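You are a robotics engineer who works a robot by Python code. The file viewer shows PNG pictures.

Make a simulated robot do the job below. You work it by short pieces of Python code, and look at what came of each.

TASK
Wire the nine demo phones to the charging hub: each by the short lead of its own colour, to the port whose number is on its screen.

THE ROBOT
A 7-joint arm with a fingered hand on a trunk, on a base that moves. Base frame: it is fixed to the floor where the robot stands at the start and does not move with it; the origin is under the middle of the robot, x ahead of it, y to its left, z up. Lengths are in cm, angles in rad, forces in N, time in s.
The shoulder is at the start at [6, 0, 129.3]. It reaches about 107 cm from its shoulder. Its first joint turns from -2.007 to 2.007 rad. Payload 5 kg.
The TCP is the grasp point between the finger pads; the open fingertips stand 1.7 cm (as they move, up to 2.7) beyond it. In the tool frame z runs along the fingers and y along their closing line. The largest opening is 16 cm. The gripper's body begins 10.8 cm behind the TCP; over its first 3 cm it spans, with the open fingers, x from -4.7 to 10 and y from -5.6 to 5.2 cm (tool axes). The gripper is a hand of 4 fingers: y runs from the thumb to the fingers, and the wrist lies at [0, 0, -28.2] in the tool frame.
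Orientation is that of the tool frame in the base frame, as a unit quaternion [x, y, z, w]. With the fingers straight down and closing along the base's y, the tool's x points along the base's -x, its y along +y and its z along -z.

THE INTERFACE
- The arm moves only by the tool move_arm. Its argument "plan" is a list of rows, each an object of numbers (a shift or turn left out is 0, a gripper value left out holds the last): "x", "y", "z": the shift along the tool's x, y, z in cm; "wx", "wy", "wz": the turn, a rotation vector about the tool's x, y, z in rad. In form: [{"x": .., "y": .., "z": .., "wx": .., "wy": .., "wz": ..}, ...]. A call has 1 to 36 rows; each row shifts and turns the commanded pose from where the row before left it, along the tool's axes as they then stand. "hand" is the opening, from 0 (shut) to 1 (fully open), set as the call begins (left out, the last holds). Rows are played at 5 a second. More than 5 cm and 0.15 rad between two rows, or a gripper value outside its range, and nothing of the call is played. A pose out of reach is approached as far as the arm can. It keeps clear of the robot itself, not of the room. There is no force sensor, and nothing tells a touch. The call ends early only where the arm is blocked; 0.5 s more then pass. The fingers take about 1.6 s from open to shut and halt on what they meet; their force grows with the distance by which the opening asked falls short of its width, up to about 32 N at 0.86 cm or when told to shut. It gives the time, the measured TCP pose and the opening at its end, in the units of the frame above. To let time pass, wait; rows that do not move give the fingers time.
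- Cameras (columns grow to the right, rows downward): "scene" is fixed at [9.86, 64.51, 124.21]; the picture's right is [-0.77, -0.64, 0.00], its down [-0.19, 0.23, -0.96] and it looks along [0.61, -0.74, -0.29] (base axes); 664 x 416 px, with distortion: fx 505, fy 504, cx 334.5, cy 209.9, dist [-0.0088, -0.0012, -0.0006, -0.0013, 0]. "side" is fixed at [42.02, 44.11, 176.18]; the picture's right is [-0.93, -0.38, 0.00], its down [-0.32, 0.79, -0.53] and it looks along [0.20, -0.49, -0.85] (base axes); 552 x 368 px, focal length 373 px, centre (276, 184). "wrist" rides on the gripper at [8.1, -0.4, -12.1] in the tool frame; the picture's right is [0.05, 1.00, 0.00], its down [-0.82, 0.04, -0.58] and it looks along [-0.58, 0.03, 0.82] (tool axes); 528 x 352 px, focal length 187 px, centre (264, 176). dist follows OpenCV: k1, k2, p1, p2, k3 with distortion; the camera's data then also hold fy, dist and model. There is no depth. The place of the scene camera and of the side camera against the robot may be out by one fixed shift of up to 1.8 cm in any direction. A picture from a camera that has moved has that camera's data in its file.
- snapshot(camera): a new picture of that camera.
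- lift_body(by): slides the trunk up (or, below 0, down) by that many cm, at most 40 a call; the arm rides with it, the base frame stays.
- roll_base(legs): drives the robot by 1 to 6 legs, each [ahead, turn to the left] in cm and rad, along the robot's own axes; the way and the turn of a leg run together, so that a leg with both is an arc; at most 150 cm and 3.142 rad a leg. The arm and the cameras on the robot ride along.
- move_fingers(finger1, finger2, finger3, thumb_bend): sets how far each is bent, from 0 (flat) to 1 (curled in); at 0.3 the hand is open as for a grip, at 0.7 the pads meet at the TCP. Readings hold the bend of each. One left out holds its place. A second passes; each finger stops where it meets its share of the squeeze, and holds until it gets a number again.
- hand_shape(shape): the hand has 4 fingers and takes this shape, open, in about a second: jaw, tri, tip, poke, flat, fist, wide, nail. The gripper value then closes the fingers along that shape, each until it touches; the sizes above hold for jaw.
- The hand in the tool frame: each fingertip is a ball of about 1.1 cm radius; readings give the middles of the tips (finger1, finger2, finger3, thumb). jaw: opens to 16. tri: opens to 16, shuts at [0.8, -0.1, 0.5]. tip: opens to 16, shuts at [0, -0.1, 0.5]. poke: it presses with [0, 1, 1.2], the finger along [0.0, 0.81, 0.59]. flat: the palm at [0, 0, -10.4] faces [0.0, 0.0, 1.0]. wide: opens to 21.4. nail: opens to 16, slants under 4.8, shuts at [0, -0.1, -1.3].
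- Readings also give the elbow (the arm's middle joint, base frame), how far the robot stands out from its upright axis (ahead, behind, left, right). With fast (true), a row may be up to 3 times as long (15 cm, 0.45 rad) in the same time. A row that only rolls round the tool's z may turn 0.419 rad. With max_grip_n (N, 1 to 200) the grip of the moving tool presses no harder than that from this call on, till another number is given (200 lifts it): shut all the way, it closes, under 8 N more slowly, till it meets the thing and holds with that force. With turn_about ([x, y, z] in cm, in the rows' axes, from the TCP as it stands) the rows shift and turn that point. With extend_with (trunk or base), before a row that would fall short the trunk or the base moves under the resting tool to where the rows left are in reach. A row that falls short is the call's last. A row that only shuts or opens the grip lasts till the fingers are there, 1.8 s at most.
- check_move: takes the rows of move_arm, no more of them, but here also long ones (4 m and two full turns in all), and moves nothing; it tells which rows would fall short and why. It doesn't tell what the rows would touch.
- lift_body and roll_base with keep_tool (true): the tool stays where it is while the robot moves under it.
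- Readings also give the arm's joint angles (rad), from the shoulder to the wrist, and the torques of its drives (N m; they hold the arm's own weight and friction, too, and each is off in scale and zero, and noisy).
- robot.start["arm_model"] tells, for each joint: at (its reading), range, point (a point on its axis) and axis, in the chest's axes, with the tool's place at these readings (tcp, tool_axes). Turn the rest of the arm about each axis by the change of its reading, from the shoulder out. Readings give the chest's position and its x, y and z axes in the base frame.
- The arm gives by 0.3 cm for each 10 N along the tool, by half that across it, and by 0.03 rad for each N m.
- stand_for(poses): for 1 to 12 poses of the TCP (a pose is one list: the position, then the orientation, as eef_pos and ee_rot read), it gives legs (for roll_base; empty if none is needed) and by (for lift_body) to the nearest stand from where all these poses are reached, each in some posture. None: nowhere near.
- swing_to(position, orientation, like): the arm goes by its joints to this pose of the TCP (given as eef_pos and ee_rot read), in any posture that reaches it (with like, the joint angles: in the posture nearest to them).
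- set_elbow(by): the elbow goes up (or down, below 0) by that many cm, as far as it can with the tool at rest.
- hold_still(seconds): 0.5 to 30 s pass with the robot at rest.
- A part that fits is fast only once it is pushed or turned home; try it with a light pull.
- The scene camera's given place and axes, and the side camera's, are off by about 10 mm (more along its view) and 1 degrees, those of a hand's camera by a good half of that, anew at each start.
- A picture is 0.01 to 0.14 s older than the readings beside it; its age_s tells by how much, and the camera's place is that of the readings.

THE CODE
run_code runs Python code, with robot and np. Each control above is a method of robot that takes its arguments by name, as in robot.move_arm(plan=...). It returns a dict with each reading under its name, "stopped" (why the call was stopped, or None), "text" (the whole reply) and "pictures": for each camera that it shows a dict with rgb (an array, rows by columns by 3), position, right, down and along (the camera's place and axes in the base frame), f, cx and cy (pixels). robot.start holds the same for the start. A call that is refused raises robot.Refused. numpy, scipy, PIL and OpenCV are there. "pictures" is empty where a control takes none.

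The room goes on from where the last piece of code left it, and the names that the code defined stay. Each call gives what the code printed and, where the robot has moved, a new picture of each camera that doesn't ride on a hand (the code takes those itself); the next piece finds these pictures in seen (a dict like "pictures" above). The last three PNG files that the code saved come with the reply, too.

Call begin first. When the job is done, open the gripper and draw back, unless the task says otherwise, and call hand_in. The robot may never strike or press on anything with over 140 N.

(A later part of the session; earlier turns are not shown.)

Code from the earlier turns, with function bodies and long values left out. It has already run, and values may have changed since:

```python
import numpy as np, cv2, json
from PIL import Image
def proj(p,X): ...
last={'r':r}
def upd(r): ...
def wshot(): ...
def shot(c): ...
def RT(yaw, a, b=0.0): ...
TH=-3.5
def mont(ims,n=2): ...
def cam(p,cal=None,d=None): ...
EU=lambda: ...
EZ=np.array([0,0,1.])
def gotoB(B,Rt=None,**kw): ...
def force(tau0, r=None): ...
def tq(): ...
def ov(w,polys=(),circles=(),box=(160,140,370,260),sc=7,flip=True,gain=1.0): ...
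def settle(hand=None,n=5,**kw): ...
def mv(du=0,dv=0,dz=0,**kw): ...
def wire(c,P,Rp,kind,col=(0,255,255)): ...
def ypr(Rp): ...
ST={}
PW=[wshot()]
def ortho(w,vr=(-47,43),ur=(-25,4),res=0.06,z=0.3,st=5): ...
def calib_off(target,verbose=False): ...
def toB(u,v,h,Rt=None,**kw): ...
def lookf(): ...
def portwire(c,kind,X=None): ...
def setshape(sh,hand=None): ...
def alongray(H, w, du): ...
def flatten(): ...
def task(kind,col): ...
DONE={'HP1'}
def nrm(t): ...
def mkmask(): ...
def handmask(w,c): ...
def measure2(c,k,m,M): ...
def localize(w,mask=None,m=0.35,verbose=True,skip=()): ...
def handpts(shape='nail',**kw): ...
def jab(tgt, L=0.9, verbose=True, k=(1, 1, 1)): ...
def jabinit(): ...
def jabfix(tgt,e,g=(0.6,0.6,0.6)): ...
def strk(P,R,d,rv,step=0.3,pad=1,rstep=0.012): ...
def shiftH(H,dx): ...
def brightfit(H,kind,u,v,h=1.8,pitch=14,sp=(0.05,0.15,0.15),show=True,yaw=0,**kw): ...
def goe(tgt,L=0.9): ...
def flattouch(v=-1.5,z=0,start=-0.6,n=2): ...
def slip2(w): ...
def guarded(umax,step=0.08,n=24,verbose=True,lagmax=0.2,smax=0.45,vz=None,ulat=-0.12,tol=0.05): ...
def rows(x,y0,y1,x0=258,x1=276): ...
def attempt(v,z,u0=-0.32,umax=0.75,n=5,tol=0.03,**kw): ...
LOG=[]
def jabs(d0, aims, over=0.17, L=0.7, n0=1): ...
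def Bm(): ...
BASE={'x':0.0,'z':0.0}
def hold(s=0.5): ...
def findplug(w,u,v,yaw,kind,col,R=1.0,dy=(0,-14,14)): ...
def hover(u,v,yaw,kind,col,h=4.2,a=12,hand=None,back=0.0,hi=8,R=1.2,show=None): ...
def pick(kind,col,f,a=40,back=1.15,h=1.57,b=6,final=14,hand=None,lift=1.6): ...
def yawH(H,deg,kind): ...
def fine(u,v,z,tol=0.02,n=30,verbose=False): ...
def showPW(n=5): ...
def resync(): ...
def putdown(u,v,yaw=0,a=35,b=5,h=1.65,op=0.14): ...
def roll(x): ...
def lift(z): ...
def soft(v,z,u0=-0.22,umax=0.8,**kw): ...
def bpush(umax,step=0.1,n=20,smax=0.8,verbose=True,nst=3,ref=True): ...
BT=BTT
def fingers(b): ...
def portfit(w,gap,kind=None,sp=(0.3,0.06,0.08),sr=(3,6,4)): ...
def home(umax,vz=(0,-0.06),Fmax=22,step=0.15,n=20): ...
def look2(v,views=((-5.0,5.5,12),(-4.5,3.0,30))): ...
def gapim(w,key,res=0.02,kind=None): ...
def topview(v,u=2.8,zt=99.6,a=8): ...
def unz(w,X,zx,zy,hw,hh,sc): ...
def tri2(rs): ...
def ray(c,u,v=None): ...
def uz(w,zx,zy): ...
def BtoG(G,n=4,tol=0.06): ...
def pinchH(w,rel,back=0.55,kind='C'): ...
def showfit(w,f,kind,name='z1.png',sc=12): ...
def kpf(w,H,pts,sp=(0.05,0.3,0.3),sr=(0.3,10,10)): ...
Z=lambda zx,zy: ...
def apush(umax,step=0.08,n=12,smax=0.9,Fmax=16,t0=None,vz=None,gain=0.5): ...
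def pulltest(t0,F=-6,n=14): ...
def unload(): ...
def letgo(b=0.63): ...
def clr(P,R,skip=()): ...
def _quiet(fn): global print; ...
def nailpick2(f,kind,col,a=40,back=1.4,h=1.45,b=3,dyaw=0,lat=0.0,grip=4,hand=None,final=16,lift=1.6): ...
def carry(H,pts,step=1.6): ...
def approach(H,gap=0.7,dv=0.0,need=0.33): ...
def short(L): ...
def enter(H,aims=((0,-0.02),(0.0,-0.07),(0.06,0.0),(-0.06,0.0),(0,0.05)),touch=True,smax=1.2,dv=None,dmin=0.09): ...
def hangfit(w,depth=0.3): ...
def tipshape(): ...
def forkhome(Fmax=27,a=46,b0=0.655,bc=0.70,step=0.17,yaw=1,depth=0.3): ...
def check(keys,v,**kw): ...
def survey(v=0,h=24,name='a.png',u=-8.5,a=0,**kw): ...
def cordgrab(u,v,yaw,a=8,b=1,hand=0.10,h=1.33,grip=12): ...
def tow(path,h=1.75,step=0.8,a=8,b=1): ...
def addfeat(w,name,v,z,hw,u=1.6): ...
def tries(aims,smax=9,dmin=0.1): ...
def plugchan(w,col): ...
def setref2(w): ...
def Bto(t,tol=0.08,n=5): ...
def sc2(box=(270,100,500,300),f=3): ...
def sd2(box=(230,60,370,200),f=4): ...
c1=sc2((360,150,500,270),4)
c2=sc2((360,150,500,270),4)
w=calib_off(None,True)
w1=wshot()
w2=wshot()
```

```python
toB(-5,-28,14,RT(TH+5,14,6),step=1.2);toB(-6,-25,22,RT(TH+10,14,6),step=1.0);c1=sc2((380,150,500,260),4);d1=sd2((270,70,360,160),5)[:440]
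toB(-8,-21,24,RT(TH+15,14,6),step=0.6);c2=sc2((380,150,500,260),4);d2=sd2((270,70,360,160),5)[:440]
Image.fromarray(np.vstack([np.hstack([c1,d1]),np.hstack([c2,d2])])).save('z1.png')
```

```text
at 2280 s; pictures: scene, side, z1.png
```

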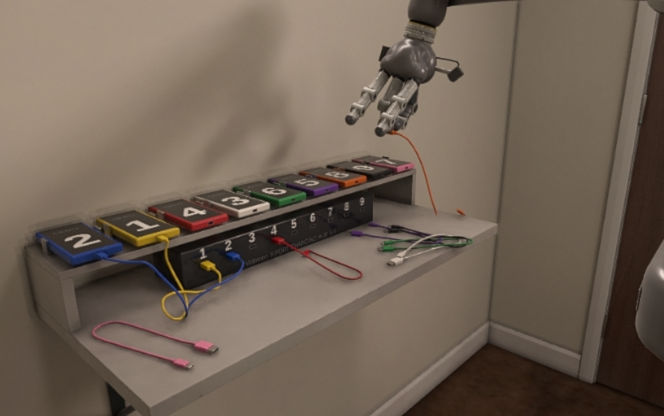

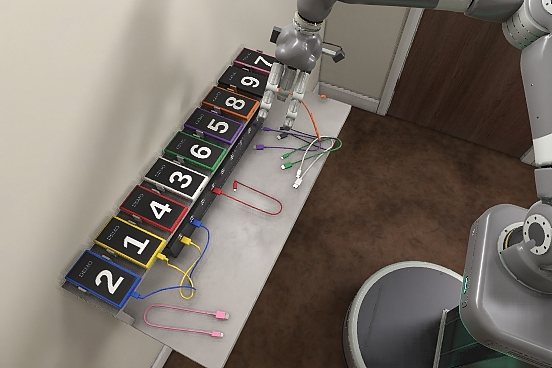

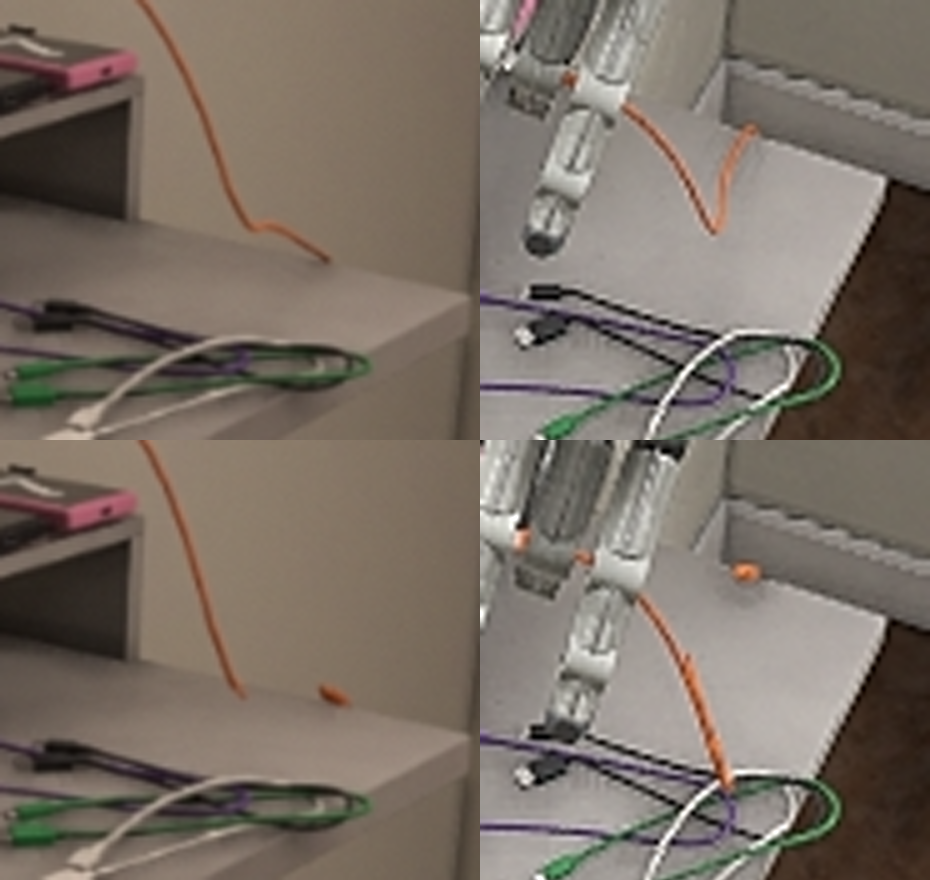

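```python
hold(1.5);c2=sc2((380,130,510,260),6);d2=sd2((270,70,360,160),8)
Image.fromarray(c2).save('z1.png');Image.fromarray(d2).save('z2.png')
w=wshot();Image.fromarray(cv2.resize(w['rgb'][::-1,::-1],None,fx=2,fy=2,interpolation=cv2.INTER_CUBIC)).save('a.png')
```

```text
at 2284 s; pictures: scene, side, z1.png, z2.png, a.png
```

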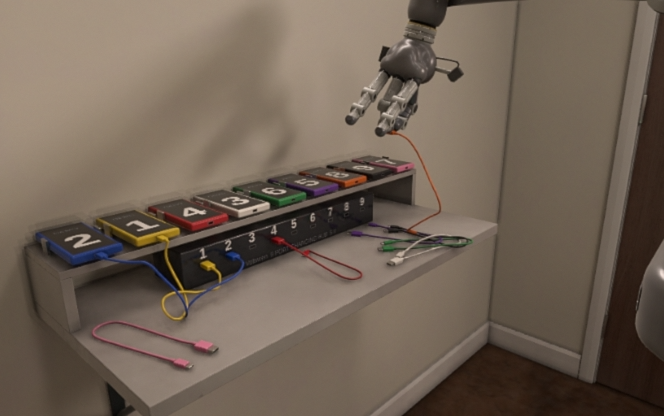

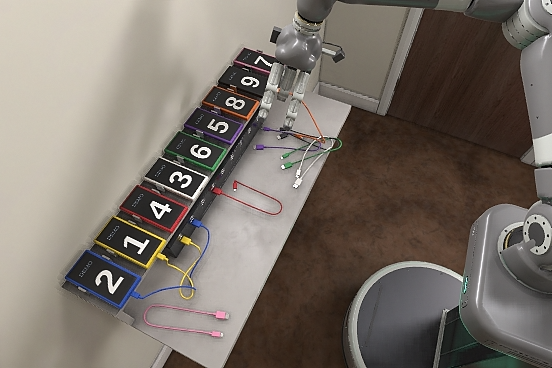

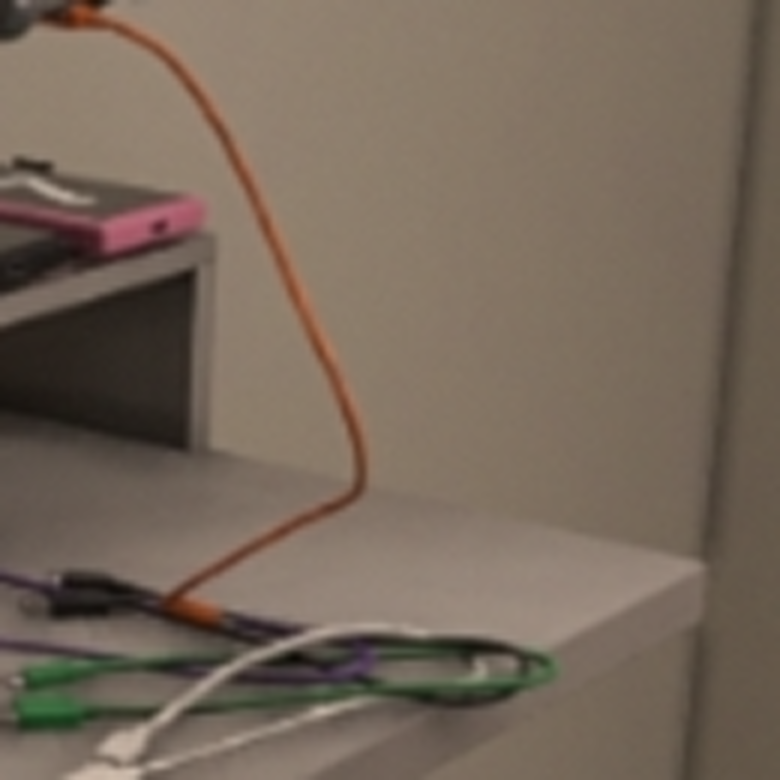

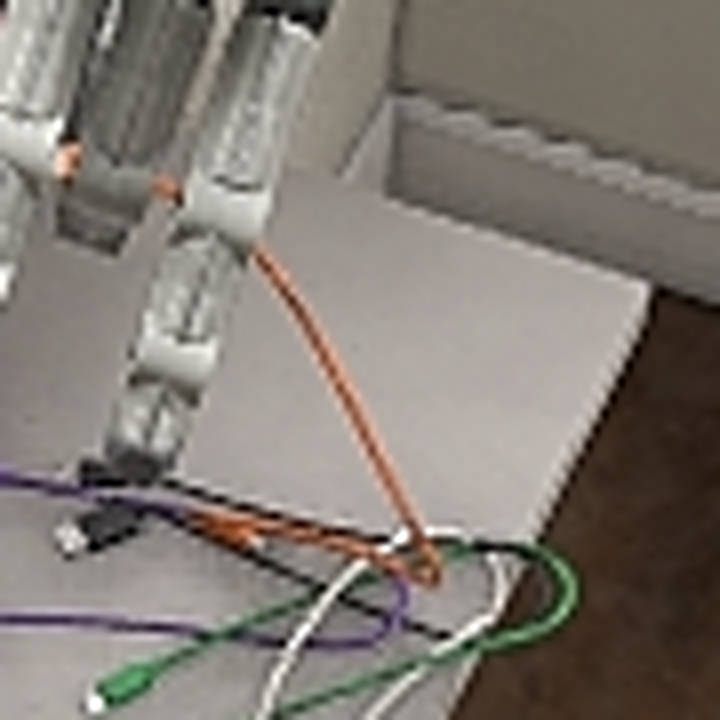

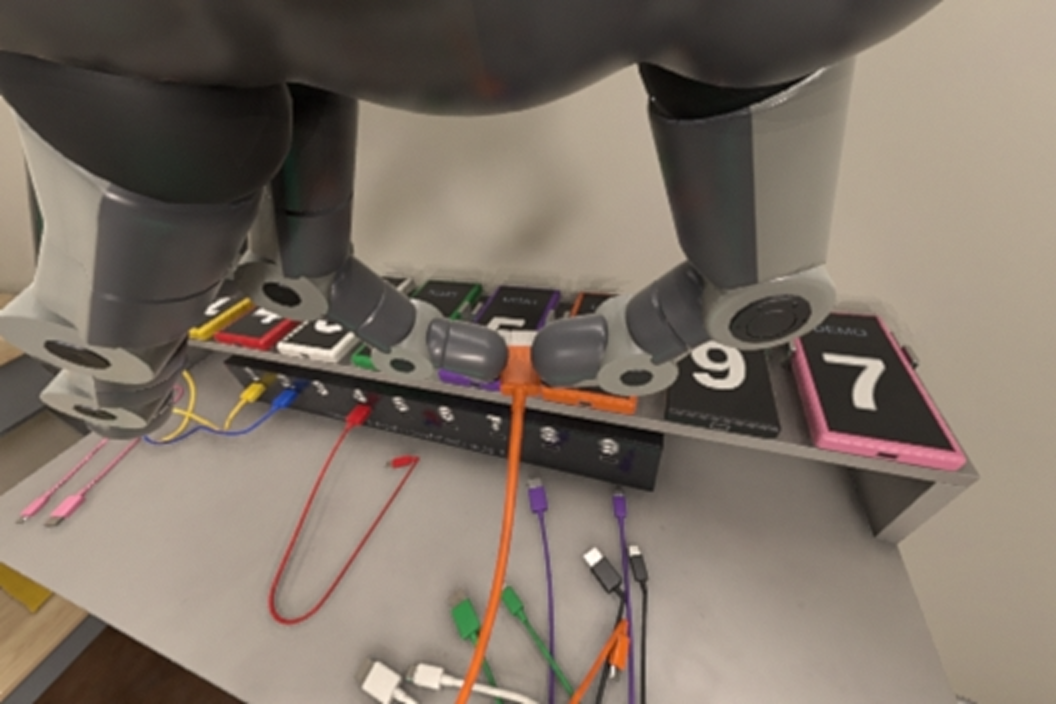

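```python
toB(-4,-25.5,30,RT(TH,30,4),step=0.7,rstep=0.05);toB(-3,-26,38,RT(TH,35,4),step=0.5);hold(3);s1=sc2((330,40,510,270),2.5)
toB(-1,-34,36,RT(TH,35,4),step=0.4);hold(4);s2=sc2((330,40,510,270),2.5)
Image.fromarray(np.hstack([s1,s2])).save('z1.png')
```

```text
at 2303 s; pictures: scene, side, z1.png
```

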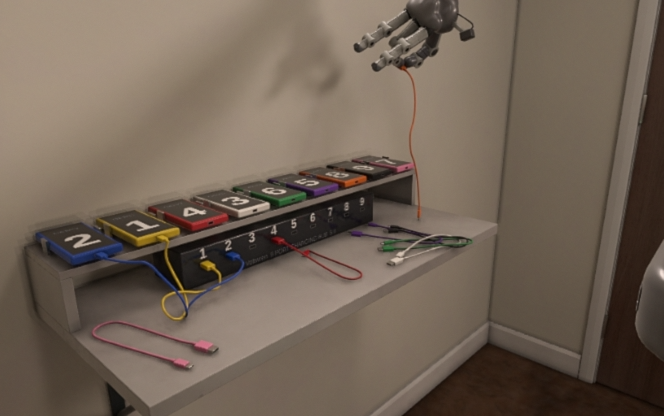

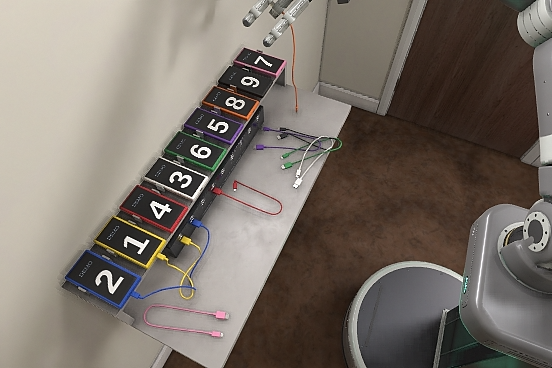

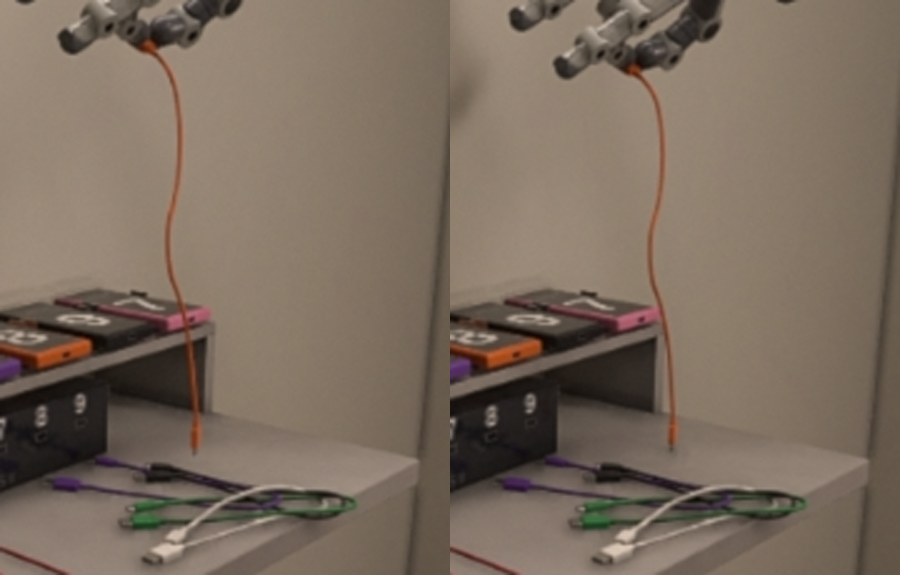

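```python
print(tri2([ray(shot('scene'),419,219),ray(shot('side'),297,112)]))
toB(-1,-35,33,RT(TH,35,4),step=0.5);toB(-3,-36,28,RT(TH,32,4),step=0.7);s1=sc2((360,130,500,270),3);d1=sd2((250,60,370,180),3.5)
toB(-3,-36,18,RT(TH+10,20,4),step=0.8);s2=sc2((360,130,500,270),3);d2=sd2((250,60,370,180),3.5)
toB(-4.5,-35,9,RT(TH+10,12,5),step=0.8);s3=sc2((360,130,500,270),3);d3=sd2((250,60,370,180),3.5)
Image.fromarray(np.vstack([np.hstack([s1,s2,s3]),np.hstack([d1,d2,d3])])).save('z1.png')
```

```text
[ -7.95 -34.84   2.49]
at 2312 s; pictures: scene, side, z1.png
```

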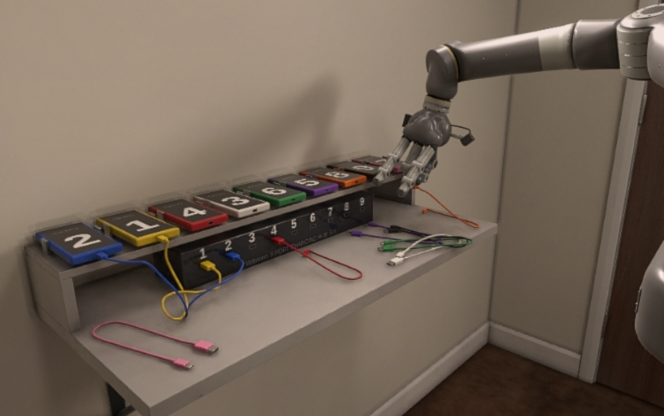

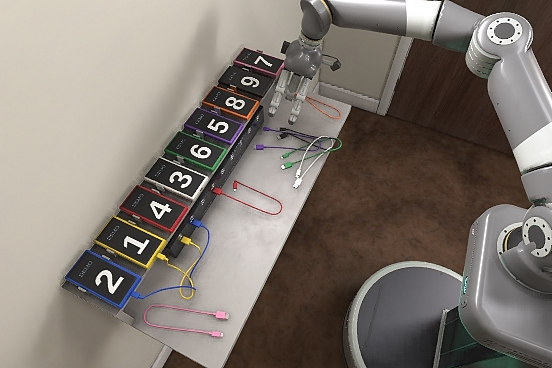

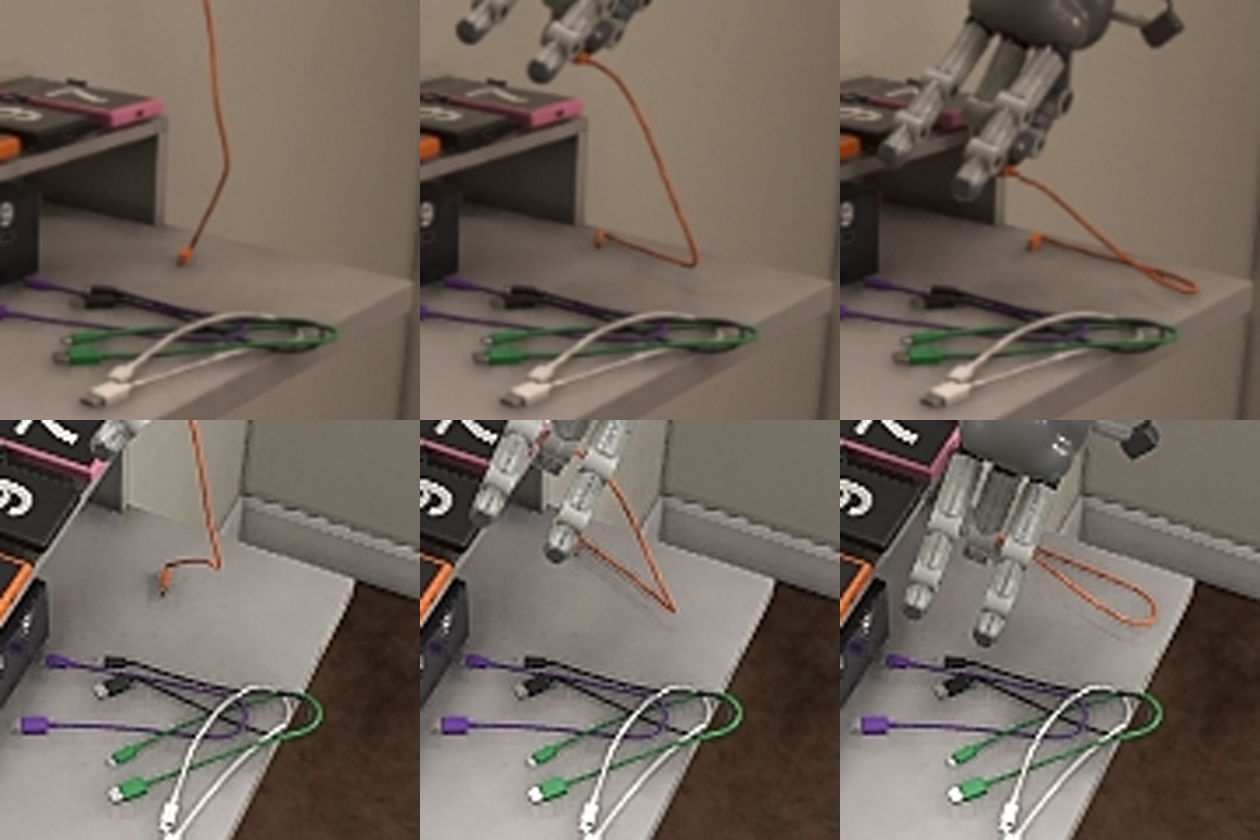

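```python
toB(-7.5,-34,3,RT(TH+5,10,4),step=0.8,pad=1);calib_off(None,True);toB(-7.5,-34,1.5,RT(TH+5,10,3),step=0.4,pad=1);settle(0.11,max_grip_n=14);mv(0,0,3,step=0.8);mv(0,0,5)
w=wshot();localize(w,skip=DONE,verbose=False);Image.fromarray(ortho(w,vr=(-47,-15),ur=(-22,2),res=0.04)).save('a.png')
toB(-6,-4.5,9,RT(TH,15,3),pad=1);w=wshot();localize(w,skip=DONE,verbose=False);Image.fromarray(ortho(w,vr=(-12,10),ur=(-18,2),res=0.03,st=2)).save('z1.png')
```

```text
off [ 0.04  0.15 -0.11] 1
at 2323 s; pictures: scene, side, a.png, z1.png
```

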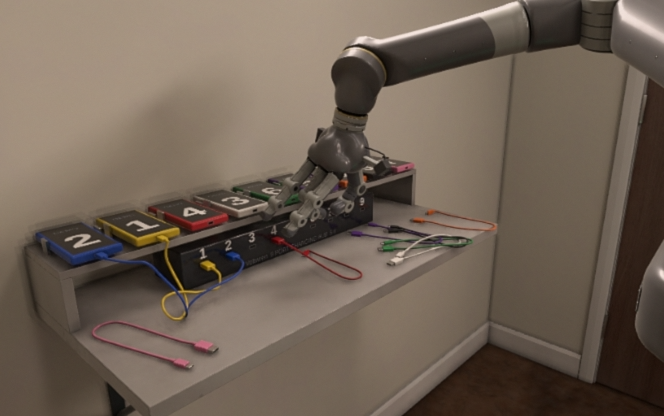

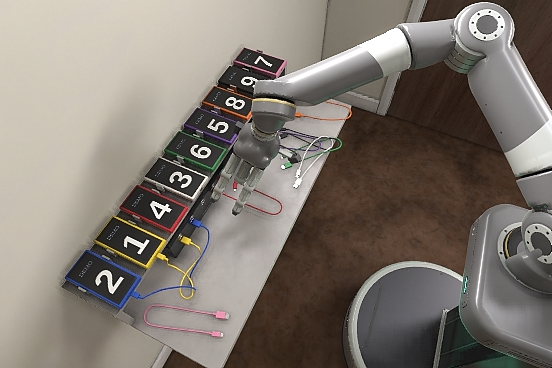

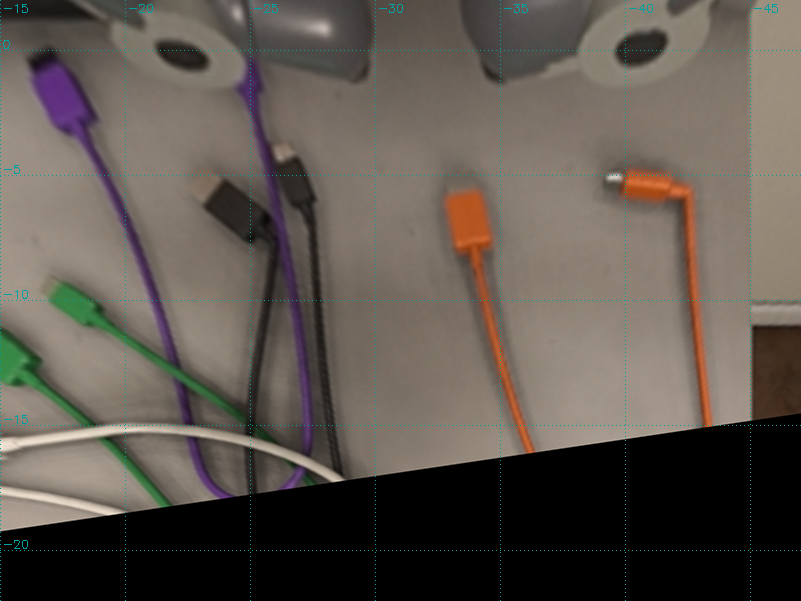

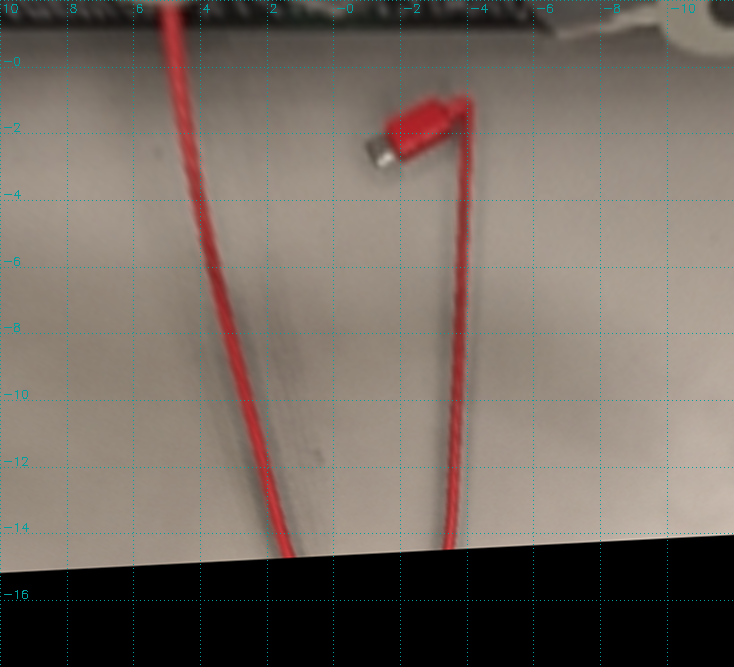

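```python
task('C','red')
ws=cordgrab(-6.0,-3.8,-2,a=12,b=5,hand=0.08,h=1.33,grip=8)
tow([(-9,-3.2,-8),(-12.5,-1.0,-20)],h=1.5,step=0.6,a=12,b=5);ws.append(wshot())
settle(0.08,max_grip_n=14);mv(0,0,3.5,step=0.8,pad=1);w=wshot();localize(w,skip=DONE,verbose=False)
Image.fromarray(mont([ov(x,box=(214,130,314,230),sc=4,gain=1.3) for x in ws],4)).save('a.png')
toB(-8,-2,9,RT(TH,10,3),pad=1);w=wshot();localize(w,skip=DONE,verbose=False);Image.fromarray(ortho(w,vr=(-12,14),ur=(-20,2),res=0.03,st=2)).save('z1.png')
```

```text
idle [3.01, 11.77, -0.83] [-3.02, 12.67, -1.59]
  grab h 1.23 Fz -3 gap 0.15
at 2352 s; pictures: scene, side, a.png, z1.png
```

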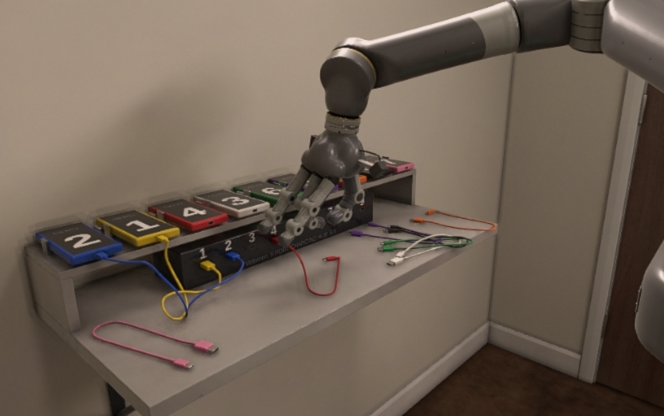

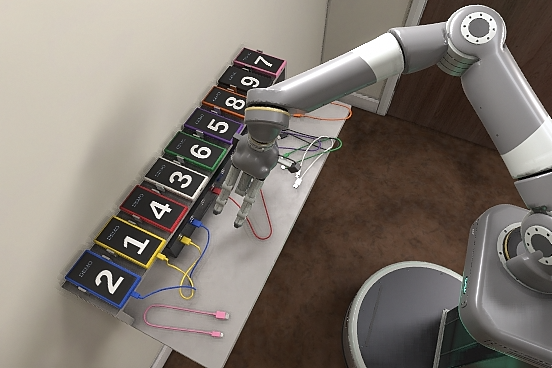

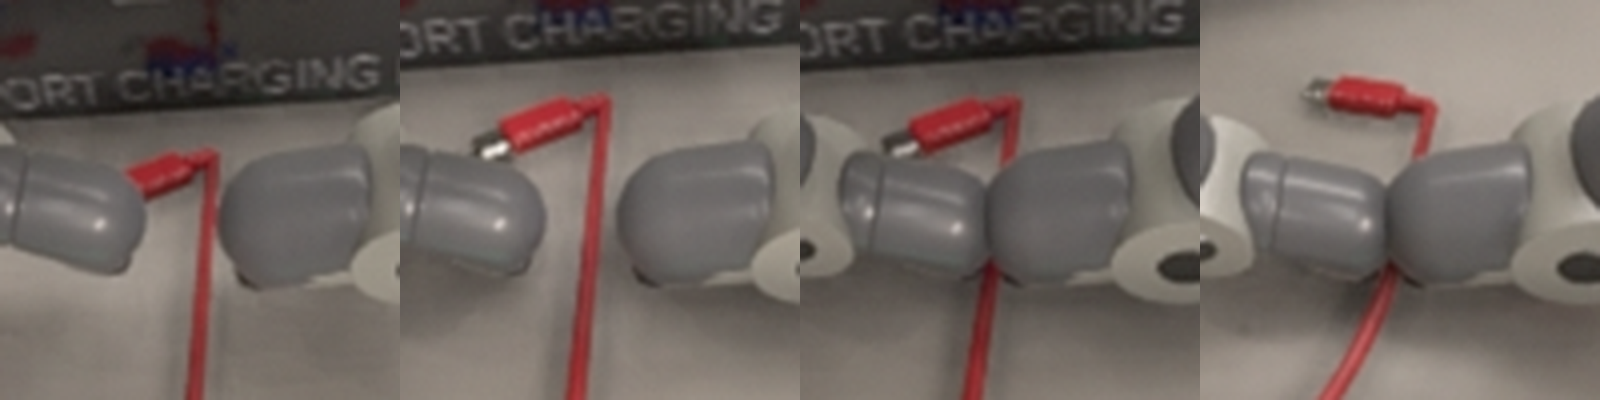

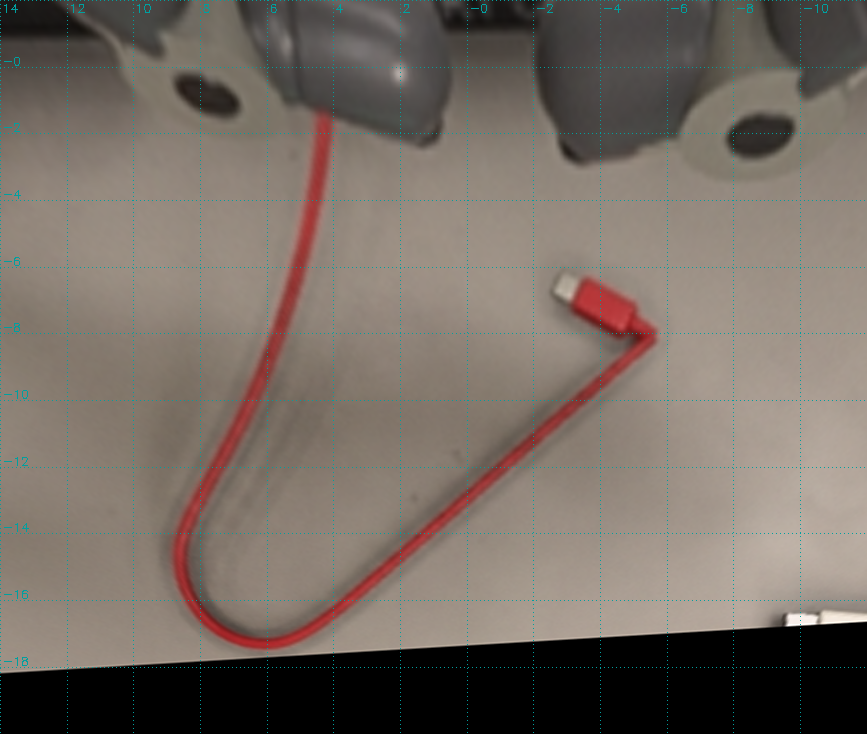

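```python
w,f=hover(-7.1,-4.1,60,'C','red',hand=0.085,show=True)
H=nailpick2(f,'C','red',a=38,b=7,back=0.9,h=1.36,hand=0.085,final=14)
```

```text
hover [-7.3  -4.04 85.38] [59.45  0.   -0.  ] rms 0.23 n 40 dx [ 0.    0.    0.   -0.   -0.   -0.05]
  err [-0.06 -0.09 -0.68] k 6 Fz -0 n 36 0.51
  err [-0.04  0.03 -0.05] k 6 Fz -2 n 35 0.42
  idle [2.99, 12.51, -1.65] [-2.97, 12.39, -1.43]
  gap 0.93 [-0.02  1.04 -1.09] [ 0.01 -1.49 -1.27]
at 2371 s; pictures: scene, side, z2.png, a.png
```

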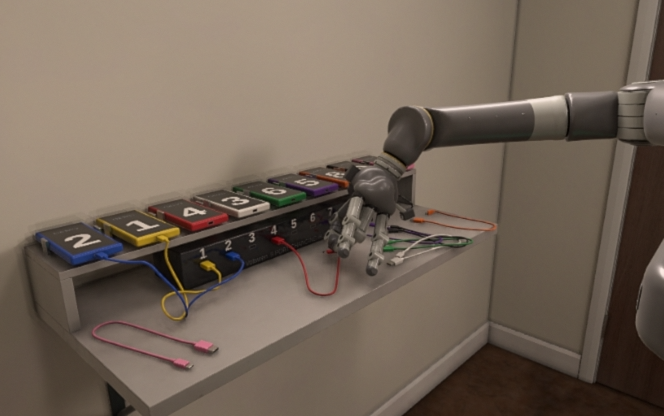

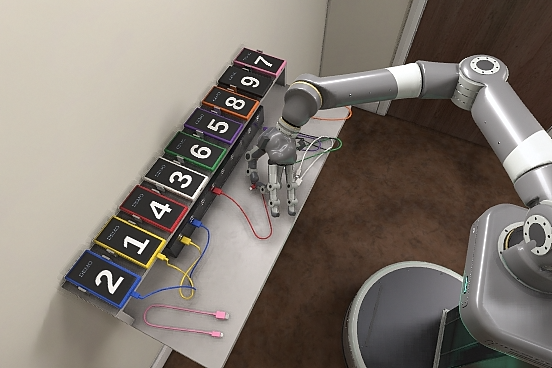

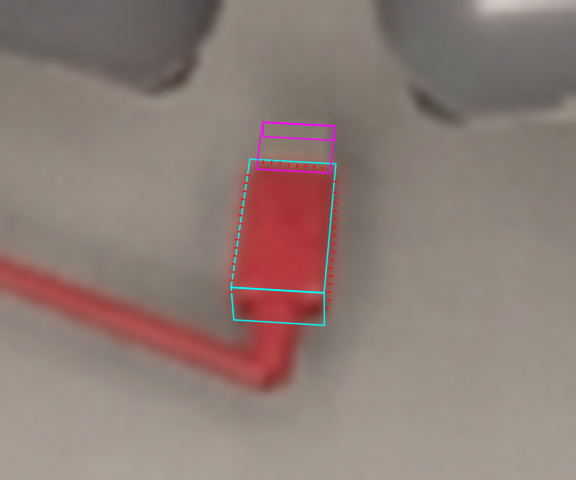

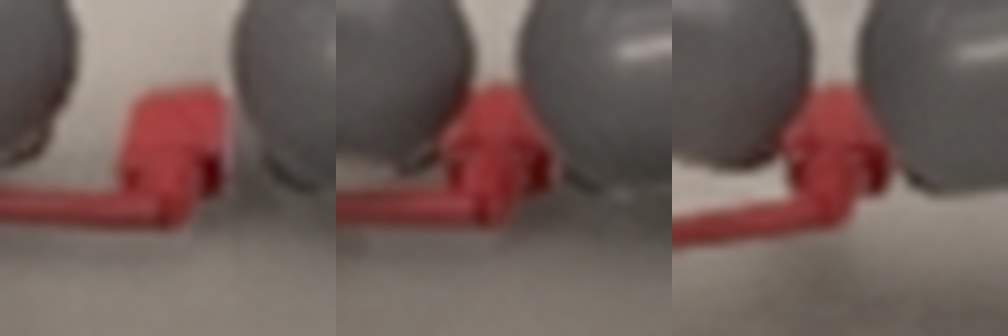

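```python
carry(H,[(-8.5,-4,3,30),(-9.5,-3,3,0)])
H=brightfit(H,'C',-9.5,-3,h=2.4,pitch=12,sp=(0.05,0.2,0.15),sr=(5,4,6));print(H[0],ypr(RT(0,38)*H[1]) if False else '')
```

```text
edges {'left': (-0.03, 4), 'right': (-0.03, 4), 'botL': (0.02, 2), 'botR': (-0.0, 2), 'rearL': (0.16, 3), 'rearR': (-0.89, 2), 'tip': (0.0, 3)}
 [-9.59 -2.97 87.47] [ -0.31 -12.23  -0.1 ] rms 0.3 n 20 dx [-0.    0.02 -0.01 -0.01  0.34 -0.32]
[ 0.07 -0.11  0.17] 
at 2376 s; pictures: scene, side, z1.png
```

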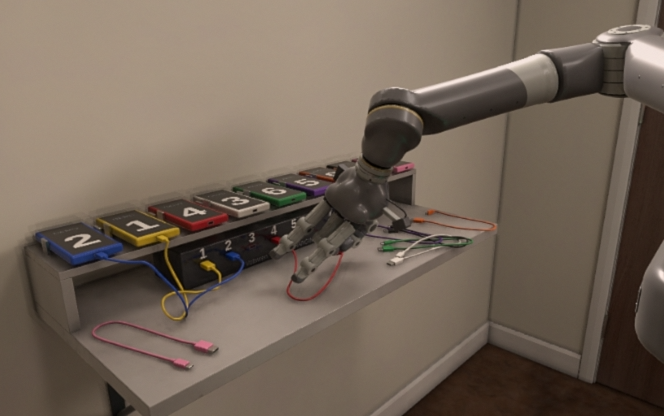

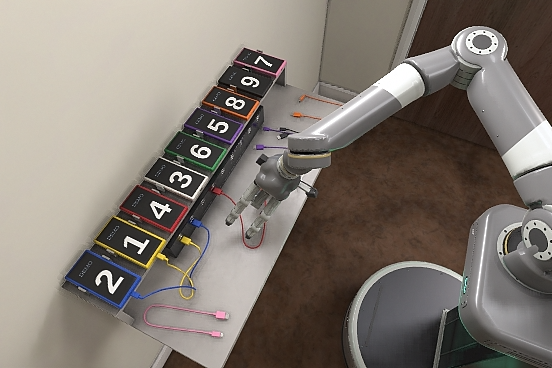

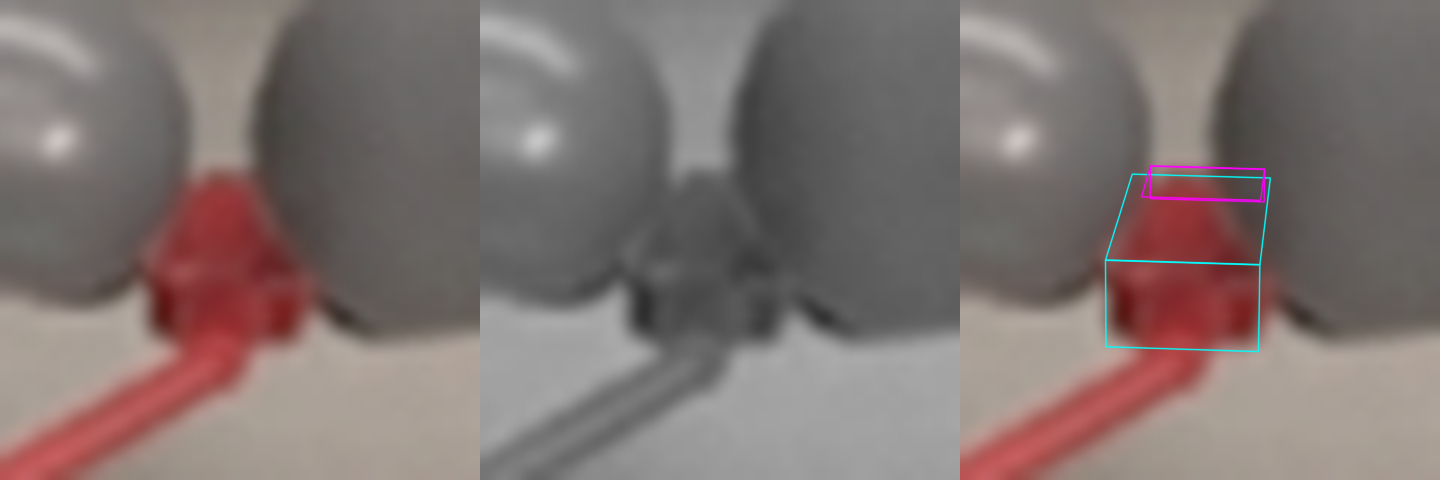

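```python
H=alongray(yawH(H,0.6,'C'),ST['wb'],0.3)
carry(H,[(-10,0,9,0),(-9,9,13,0),(-7,15,11.5,0)],step=1.3)
res=enter(H,aims=((-0.03,-0.05),(0.04,-0.05),(-0.1,-0.05),(0.1,-0.05)),smax=9,dmin=0.08);print(res,BASE)
```

```text
tool b,a,yaw [ 0.9 38.3 -0.6] pitch 0 {}
  at [-0.8  -1.34  0.06] 10 [ 0.5 -0.1  0.2]
  fine M [-0.46 -1.21  0.04]
  flat stall -0.32 -0.17 -0.11 0.03 0.08 0.03 | v,z -1.21 0.00 -> -1.15 0.04 | slip -0.2 -0.1
  fine rmmm [-0.29 -0.06 -0.03]
  port slip -0.18 -0.11 -0.09 0.05 0.09 0.06 0.14 0.31 0.42 0.52 | v,z -0.06 -0.01 -> 0.03 -0.03 | slip -1.6 2.5
slip {'x': np.float64(1.1610073913045376), 'z': np.float64(-0.10448155959020428)}
at 2400 s; pictures: scene, side, a.png
```

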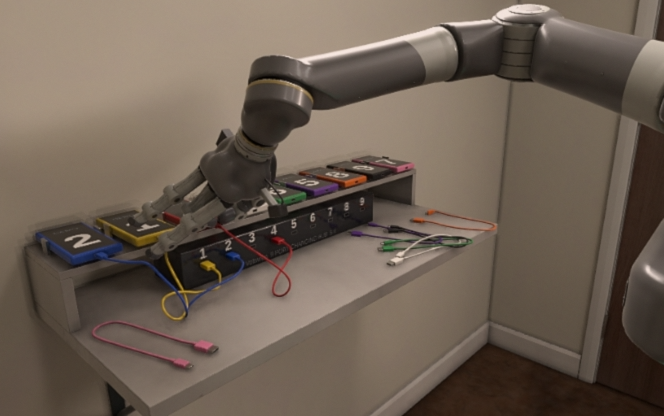

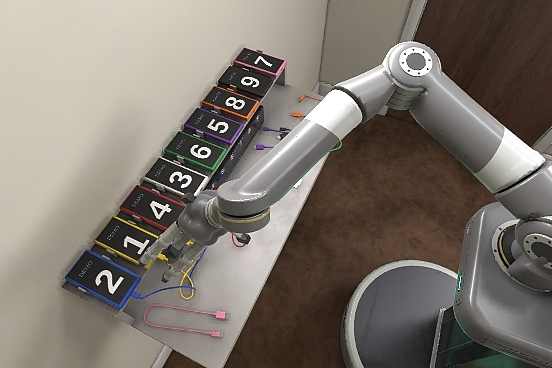

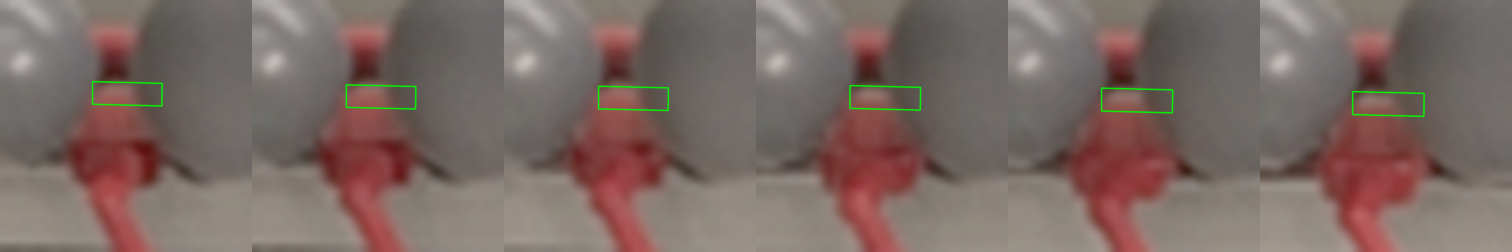

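```python
print(force(ST['t0']),last['r']['fingertips'])
Image.fromarray(mont([ov(x,portwire(cam(x),'C'),box=(248,146,284,186),sc=10,gain=1.7) for x in (PW[0],PW[4],PW[7],PW[-1])],4)).save('a.png')
print([x['tips'][[1,3]].tolist() if hasattr(x['tips'],'tolist') else x['tips'] for x in (PW[0],PW[-1])])
print(LOG[-12:])
```

```text
[ 3.94  1.67 -1.53] [[2.99, 12.51, -1.65], [0.02, 1.15, -1.03], [-2.96, 12.52, -1.61], [0.0, -1.53, -1.39]]
[[[-0.02, 1.04, -1.09], [0.01, -1.49, -1.27]], [[0.02, 1.15, -1.03], [0.0, -1.53, -1.39]]]
[('HP2', -0.08, np.float64(-0.10595069293706438), np.float64(-0.0857681522371685), np.float64(0.053637614049421245), 'no'), ('HP2', -0.08, np.float64(-0.12638470199565366), np.float64(-0.009676980533557256), np.float64(0.08492237300190197), 'no'), ('HP2', -0.08, np.float64(-0.12241221950894987), np.float64(0.07856072518414337), np.float64(0.10791893738850433), 'no'), ('HP2', -0.08, np.float64(0.14224396351167767), np.float64(0.04417529724749514), np.float64(0.06167952786819342), 'slip'), ('HP2', 0, -0.02, 'stall', [0.08, -0.02, 0.01, 0.18, -0.1, -0.15, -0.15]), ('HP4', 0, -0.02, 'stall', [0.27, 0.02, -0.21, 1.25, 0.7]), ('Pblue', 0, -0.02, 'stall', [0.0, 0.04, 0.03, 0.5, -1.05]), ('Pblue', 0.0, -0.07, 'slip', [-0.08, 0.01, 0.02, 0.35, -1.9]), ('Pblue', 0, -0.07, 'stall', [0.01, 0.06, -0.02, 0.55, -0.8]), ('Pblue', 0.07, -0.07, 'stall', [0.0, 0.16, -0.06, -0.0, -0.45]), ('Pblue', -0.07, -0.07, 'stall', [0.09, -0.04, -0.04, -0.2, -2.55]), ('Pred', -0.03, -0.05, 'slip', [0.52, 0.03, -0.03, -1.6, 2.5])]
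at 2400 s; pictures: a.png
```

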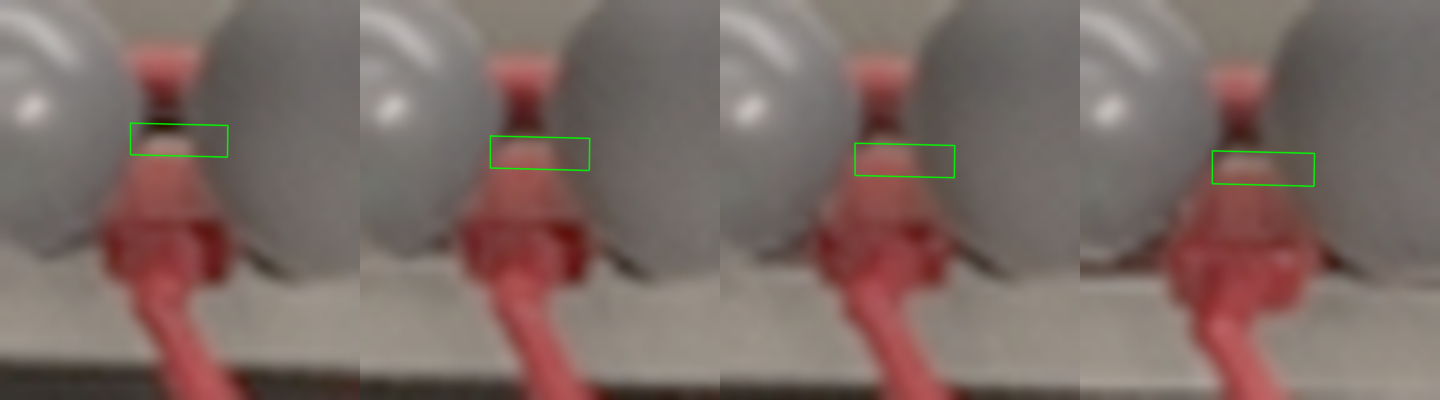

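```python
unload();o=[];w,e=lookf();setref2(w);o.append(w);print(e.round(2))
for dz in (0.2,-0.2):
    lift(dz);w,e=lookf();o.append(w);print(e.round(2),slip2(w))
Image.fromarray(mont([ov(x,portwire(cam(x),'C'),box=(248,146,284,186),sc=10,gain=1.7) for x in o],3)).save('a.png')
```

```text
[ 0.51  0.03 -0.02]
[0.44 0.04 0.13] [-0.9  0.3  0.2]
[0.43 0.03 0.13] [-1.    0.25  0.35]
at 2403 s; pictures: scene, side, a.png
```

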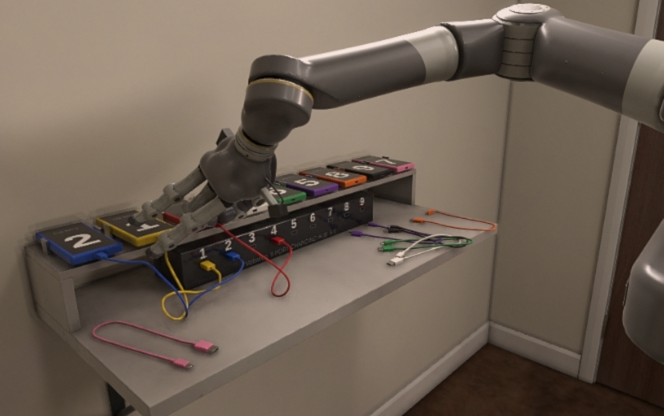

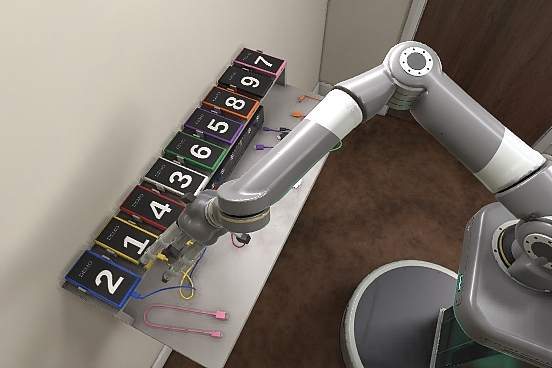

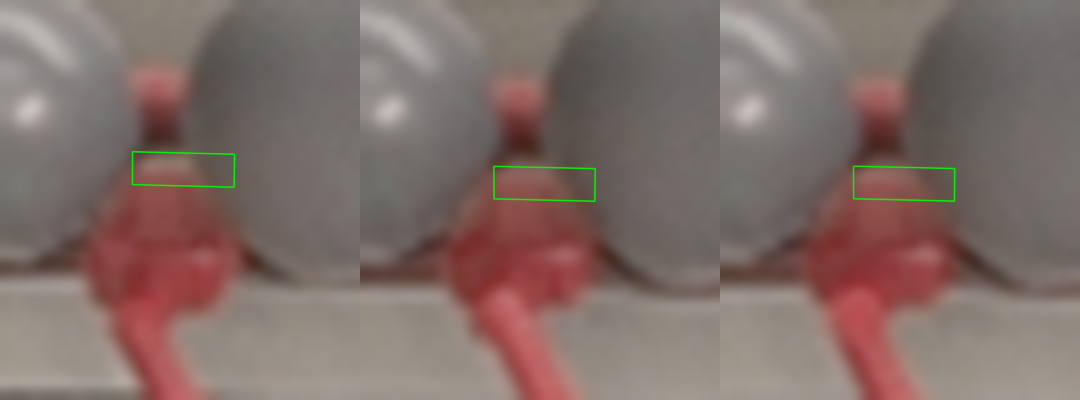

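```python
t0=tq();o=[]
for i in range(3):
    mv(0.05,-0.03,-0.06,check=False);w,e=lookf();print(e.round(2),force(t0).round(1));o.append(w)
    if e[2]<0.0: break
unload();r=settle(0.075);w=wshot();localize(w,skip=ST['skip'],verbose=False);o.append(w)
Image.fromarray(mont([ov(x,portwire(cam(x),'C'),box=(248,146,284,186),sc=10,gain=1.7) for x in o],len(o))).save('a.png')
```

```text
[ 0.52  0.03 -0.02] [ 2.5 -0.7  0.3]
at 2406 s; pictures: scene, side, a.png
```

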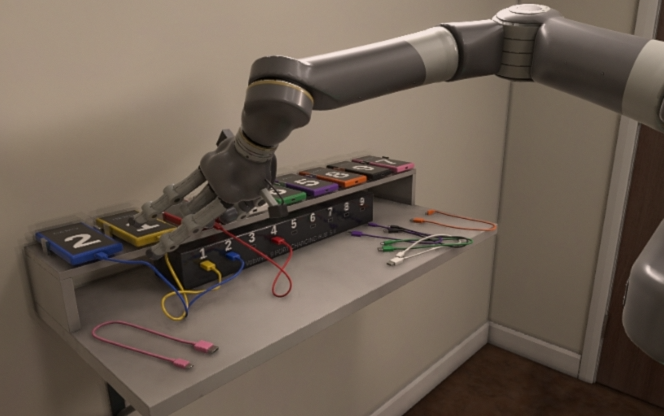

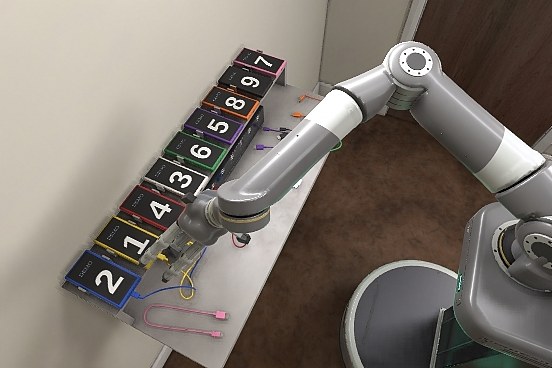

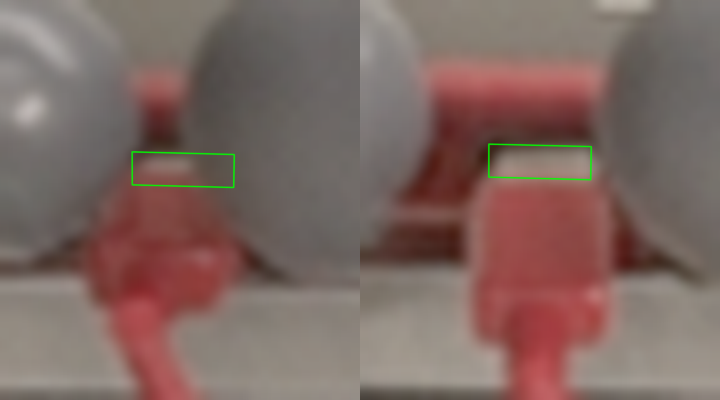

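```python
def pinchprep(depth=0.2,first=True):
    if first:
        mv(-0.1,0,1.2,check=False,step=0.6);mv(-2,0,1.5,step=1.2);roll(-BASE['x'])
    upd(robot.move_arm(plan=[{}],max_grip_n=32));setshape('tip',0.14);flatten()
    R_=RT(TH+1,38,4);print(clr(ST['port']+(-1.4)*EU()-R_.apply(BT),R_))
    gotoB(ST['port']+(-3.4)*EU()+1.7*EZ,R_,step=1.5,pad=1);hold();w=calib_off(None);localize(w,skip=ST['skip'],verbose=False)
    P,Rq,re=hangfit(w,depth);c=cam(w);u_,v_=np.int32(proj(c,P));bx=(u_-22,v_-22,u_+22,v_+22)
    Image.fromarray(mont([ov(w,[],box=bx,sc=10,gain=1.7),ov(w,portwire(c,ST['kind'])+wire(c,P,Rq,ST['kind']),box=bx,sc=10,gain=1.7)],2)).save('z1.png');return re
re=pinchprep()
```

```text
idle [3.03, 12.43, -1.56] [-2.95, 12.48, -1.5]
{'shelf/thumb': 0.78, 'phones/thumb': 0.26}
  hang yaw 4 pitch 14 rear [-2.18 -0.17 -0.6 ] score 0.217
at 2420 s; pictures: scene, side, z1.png
```

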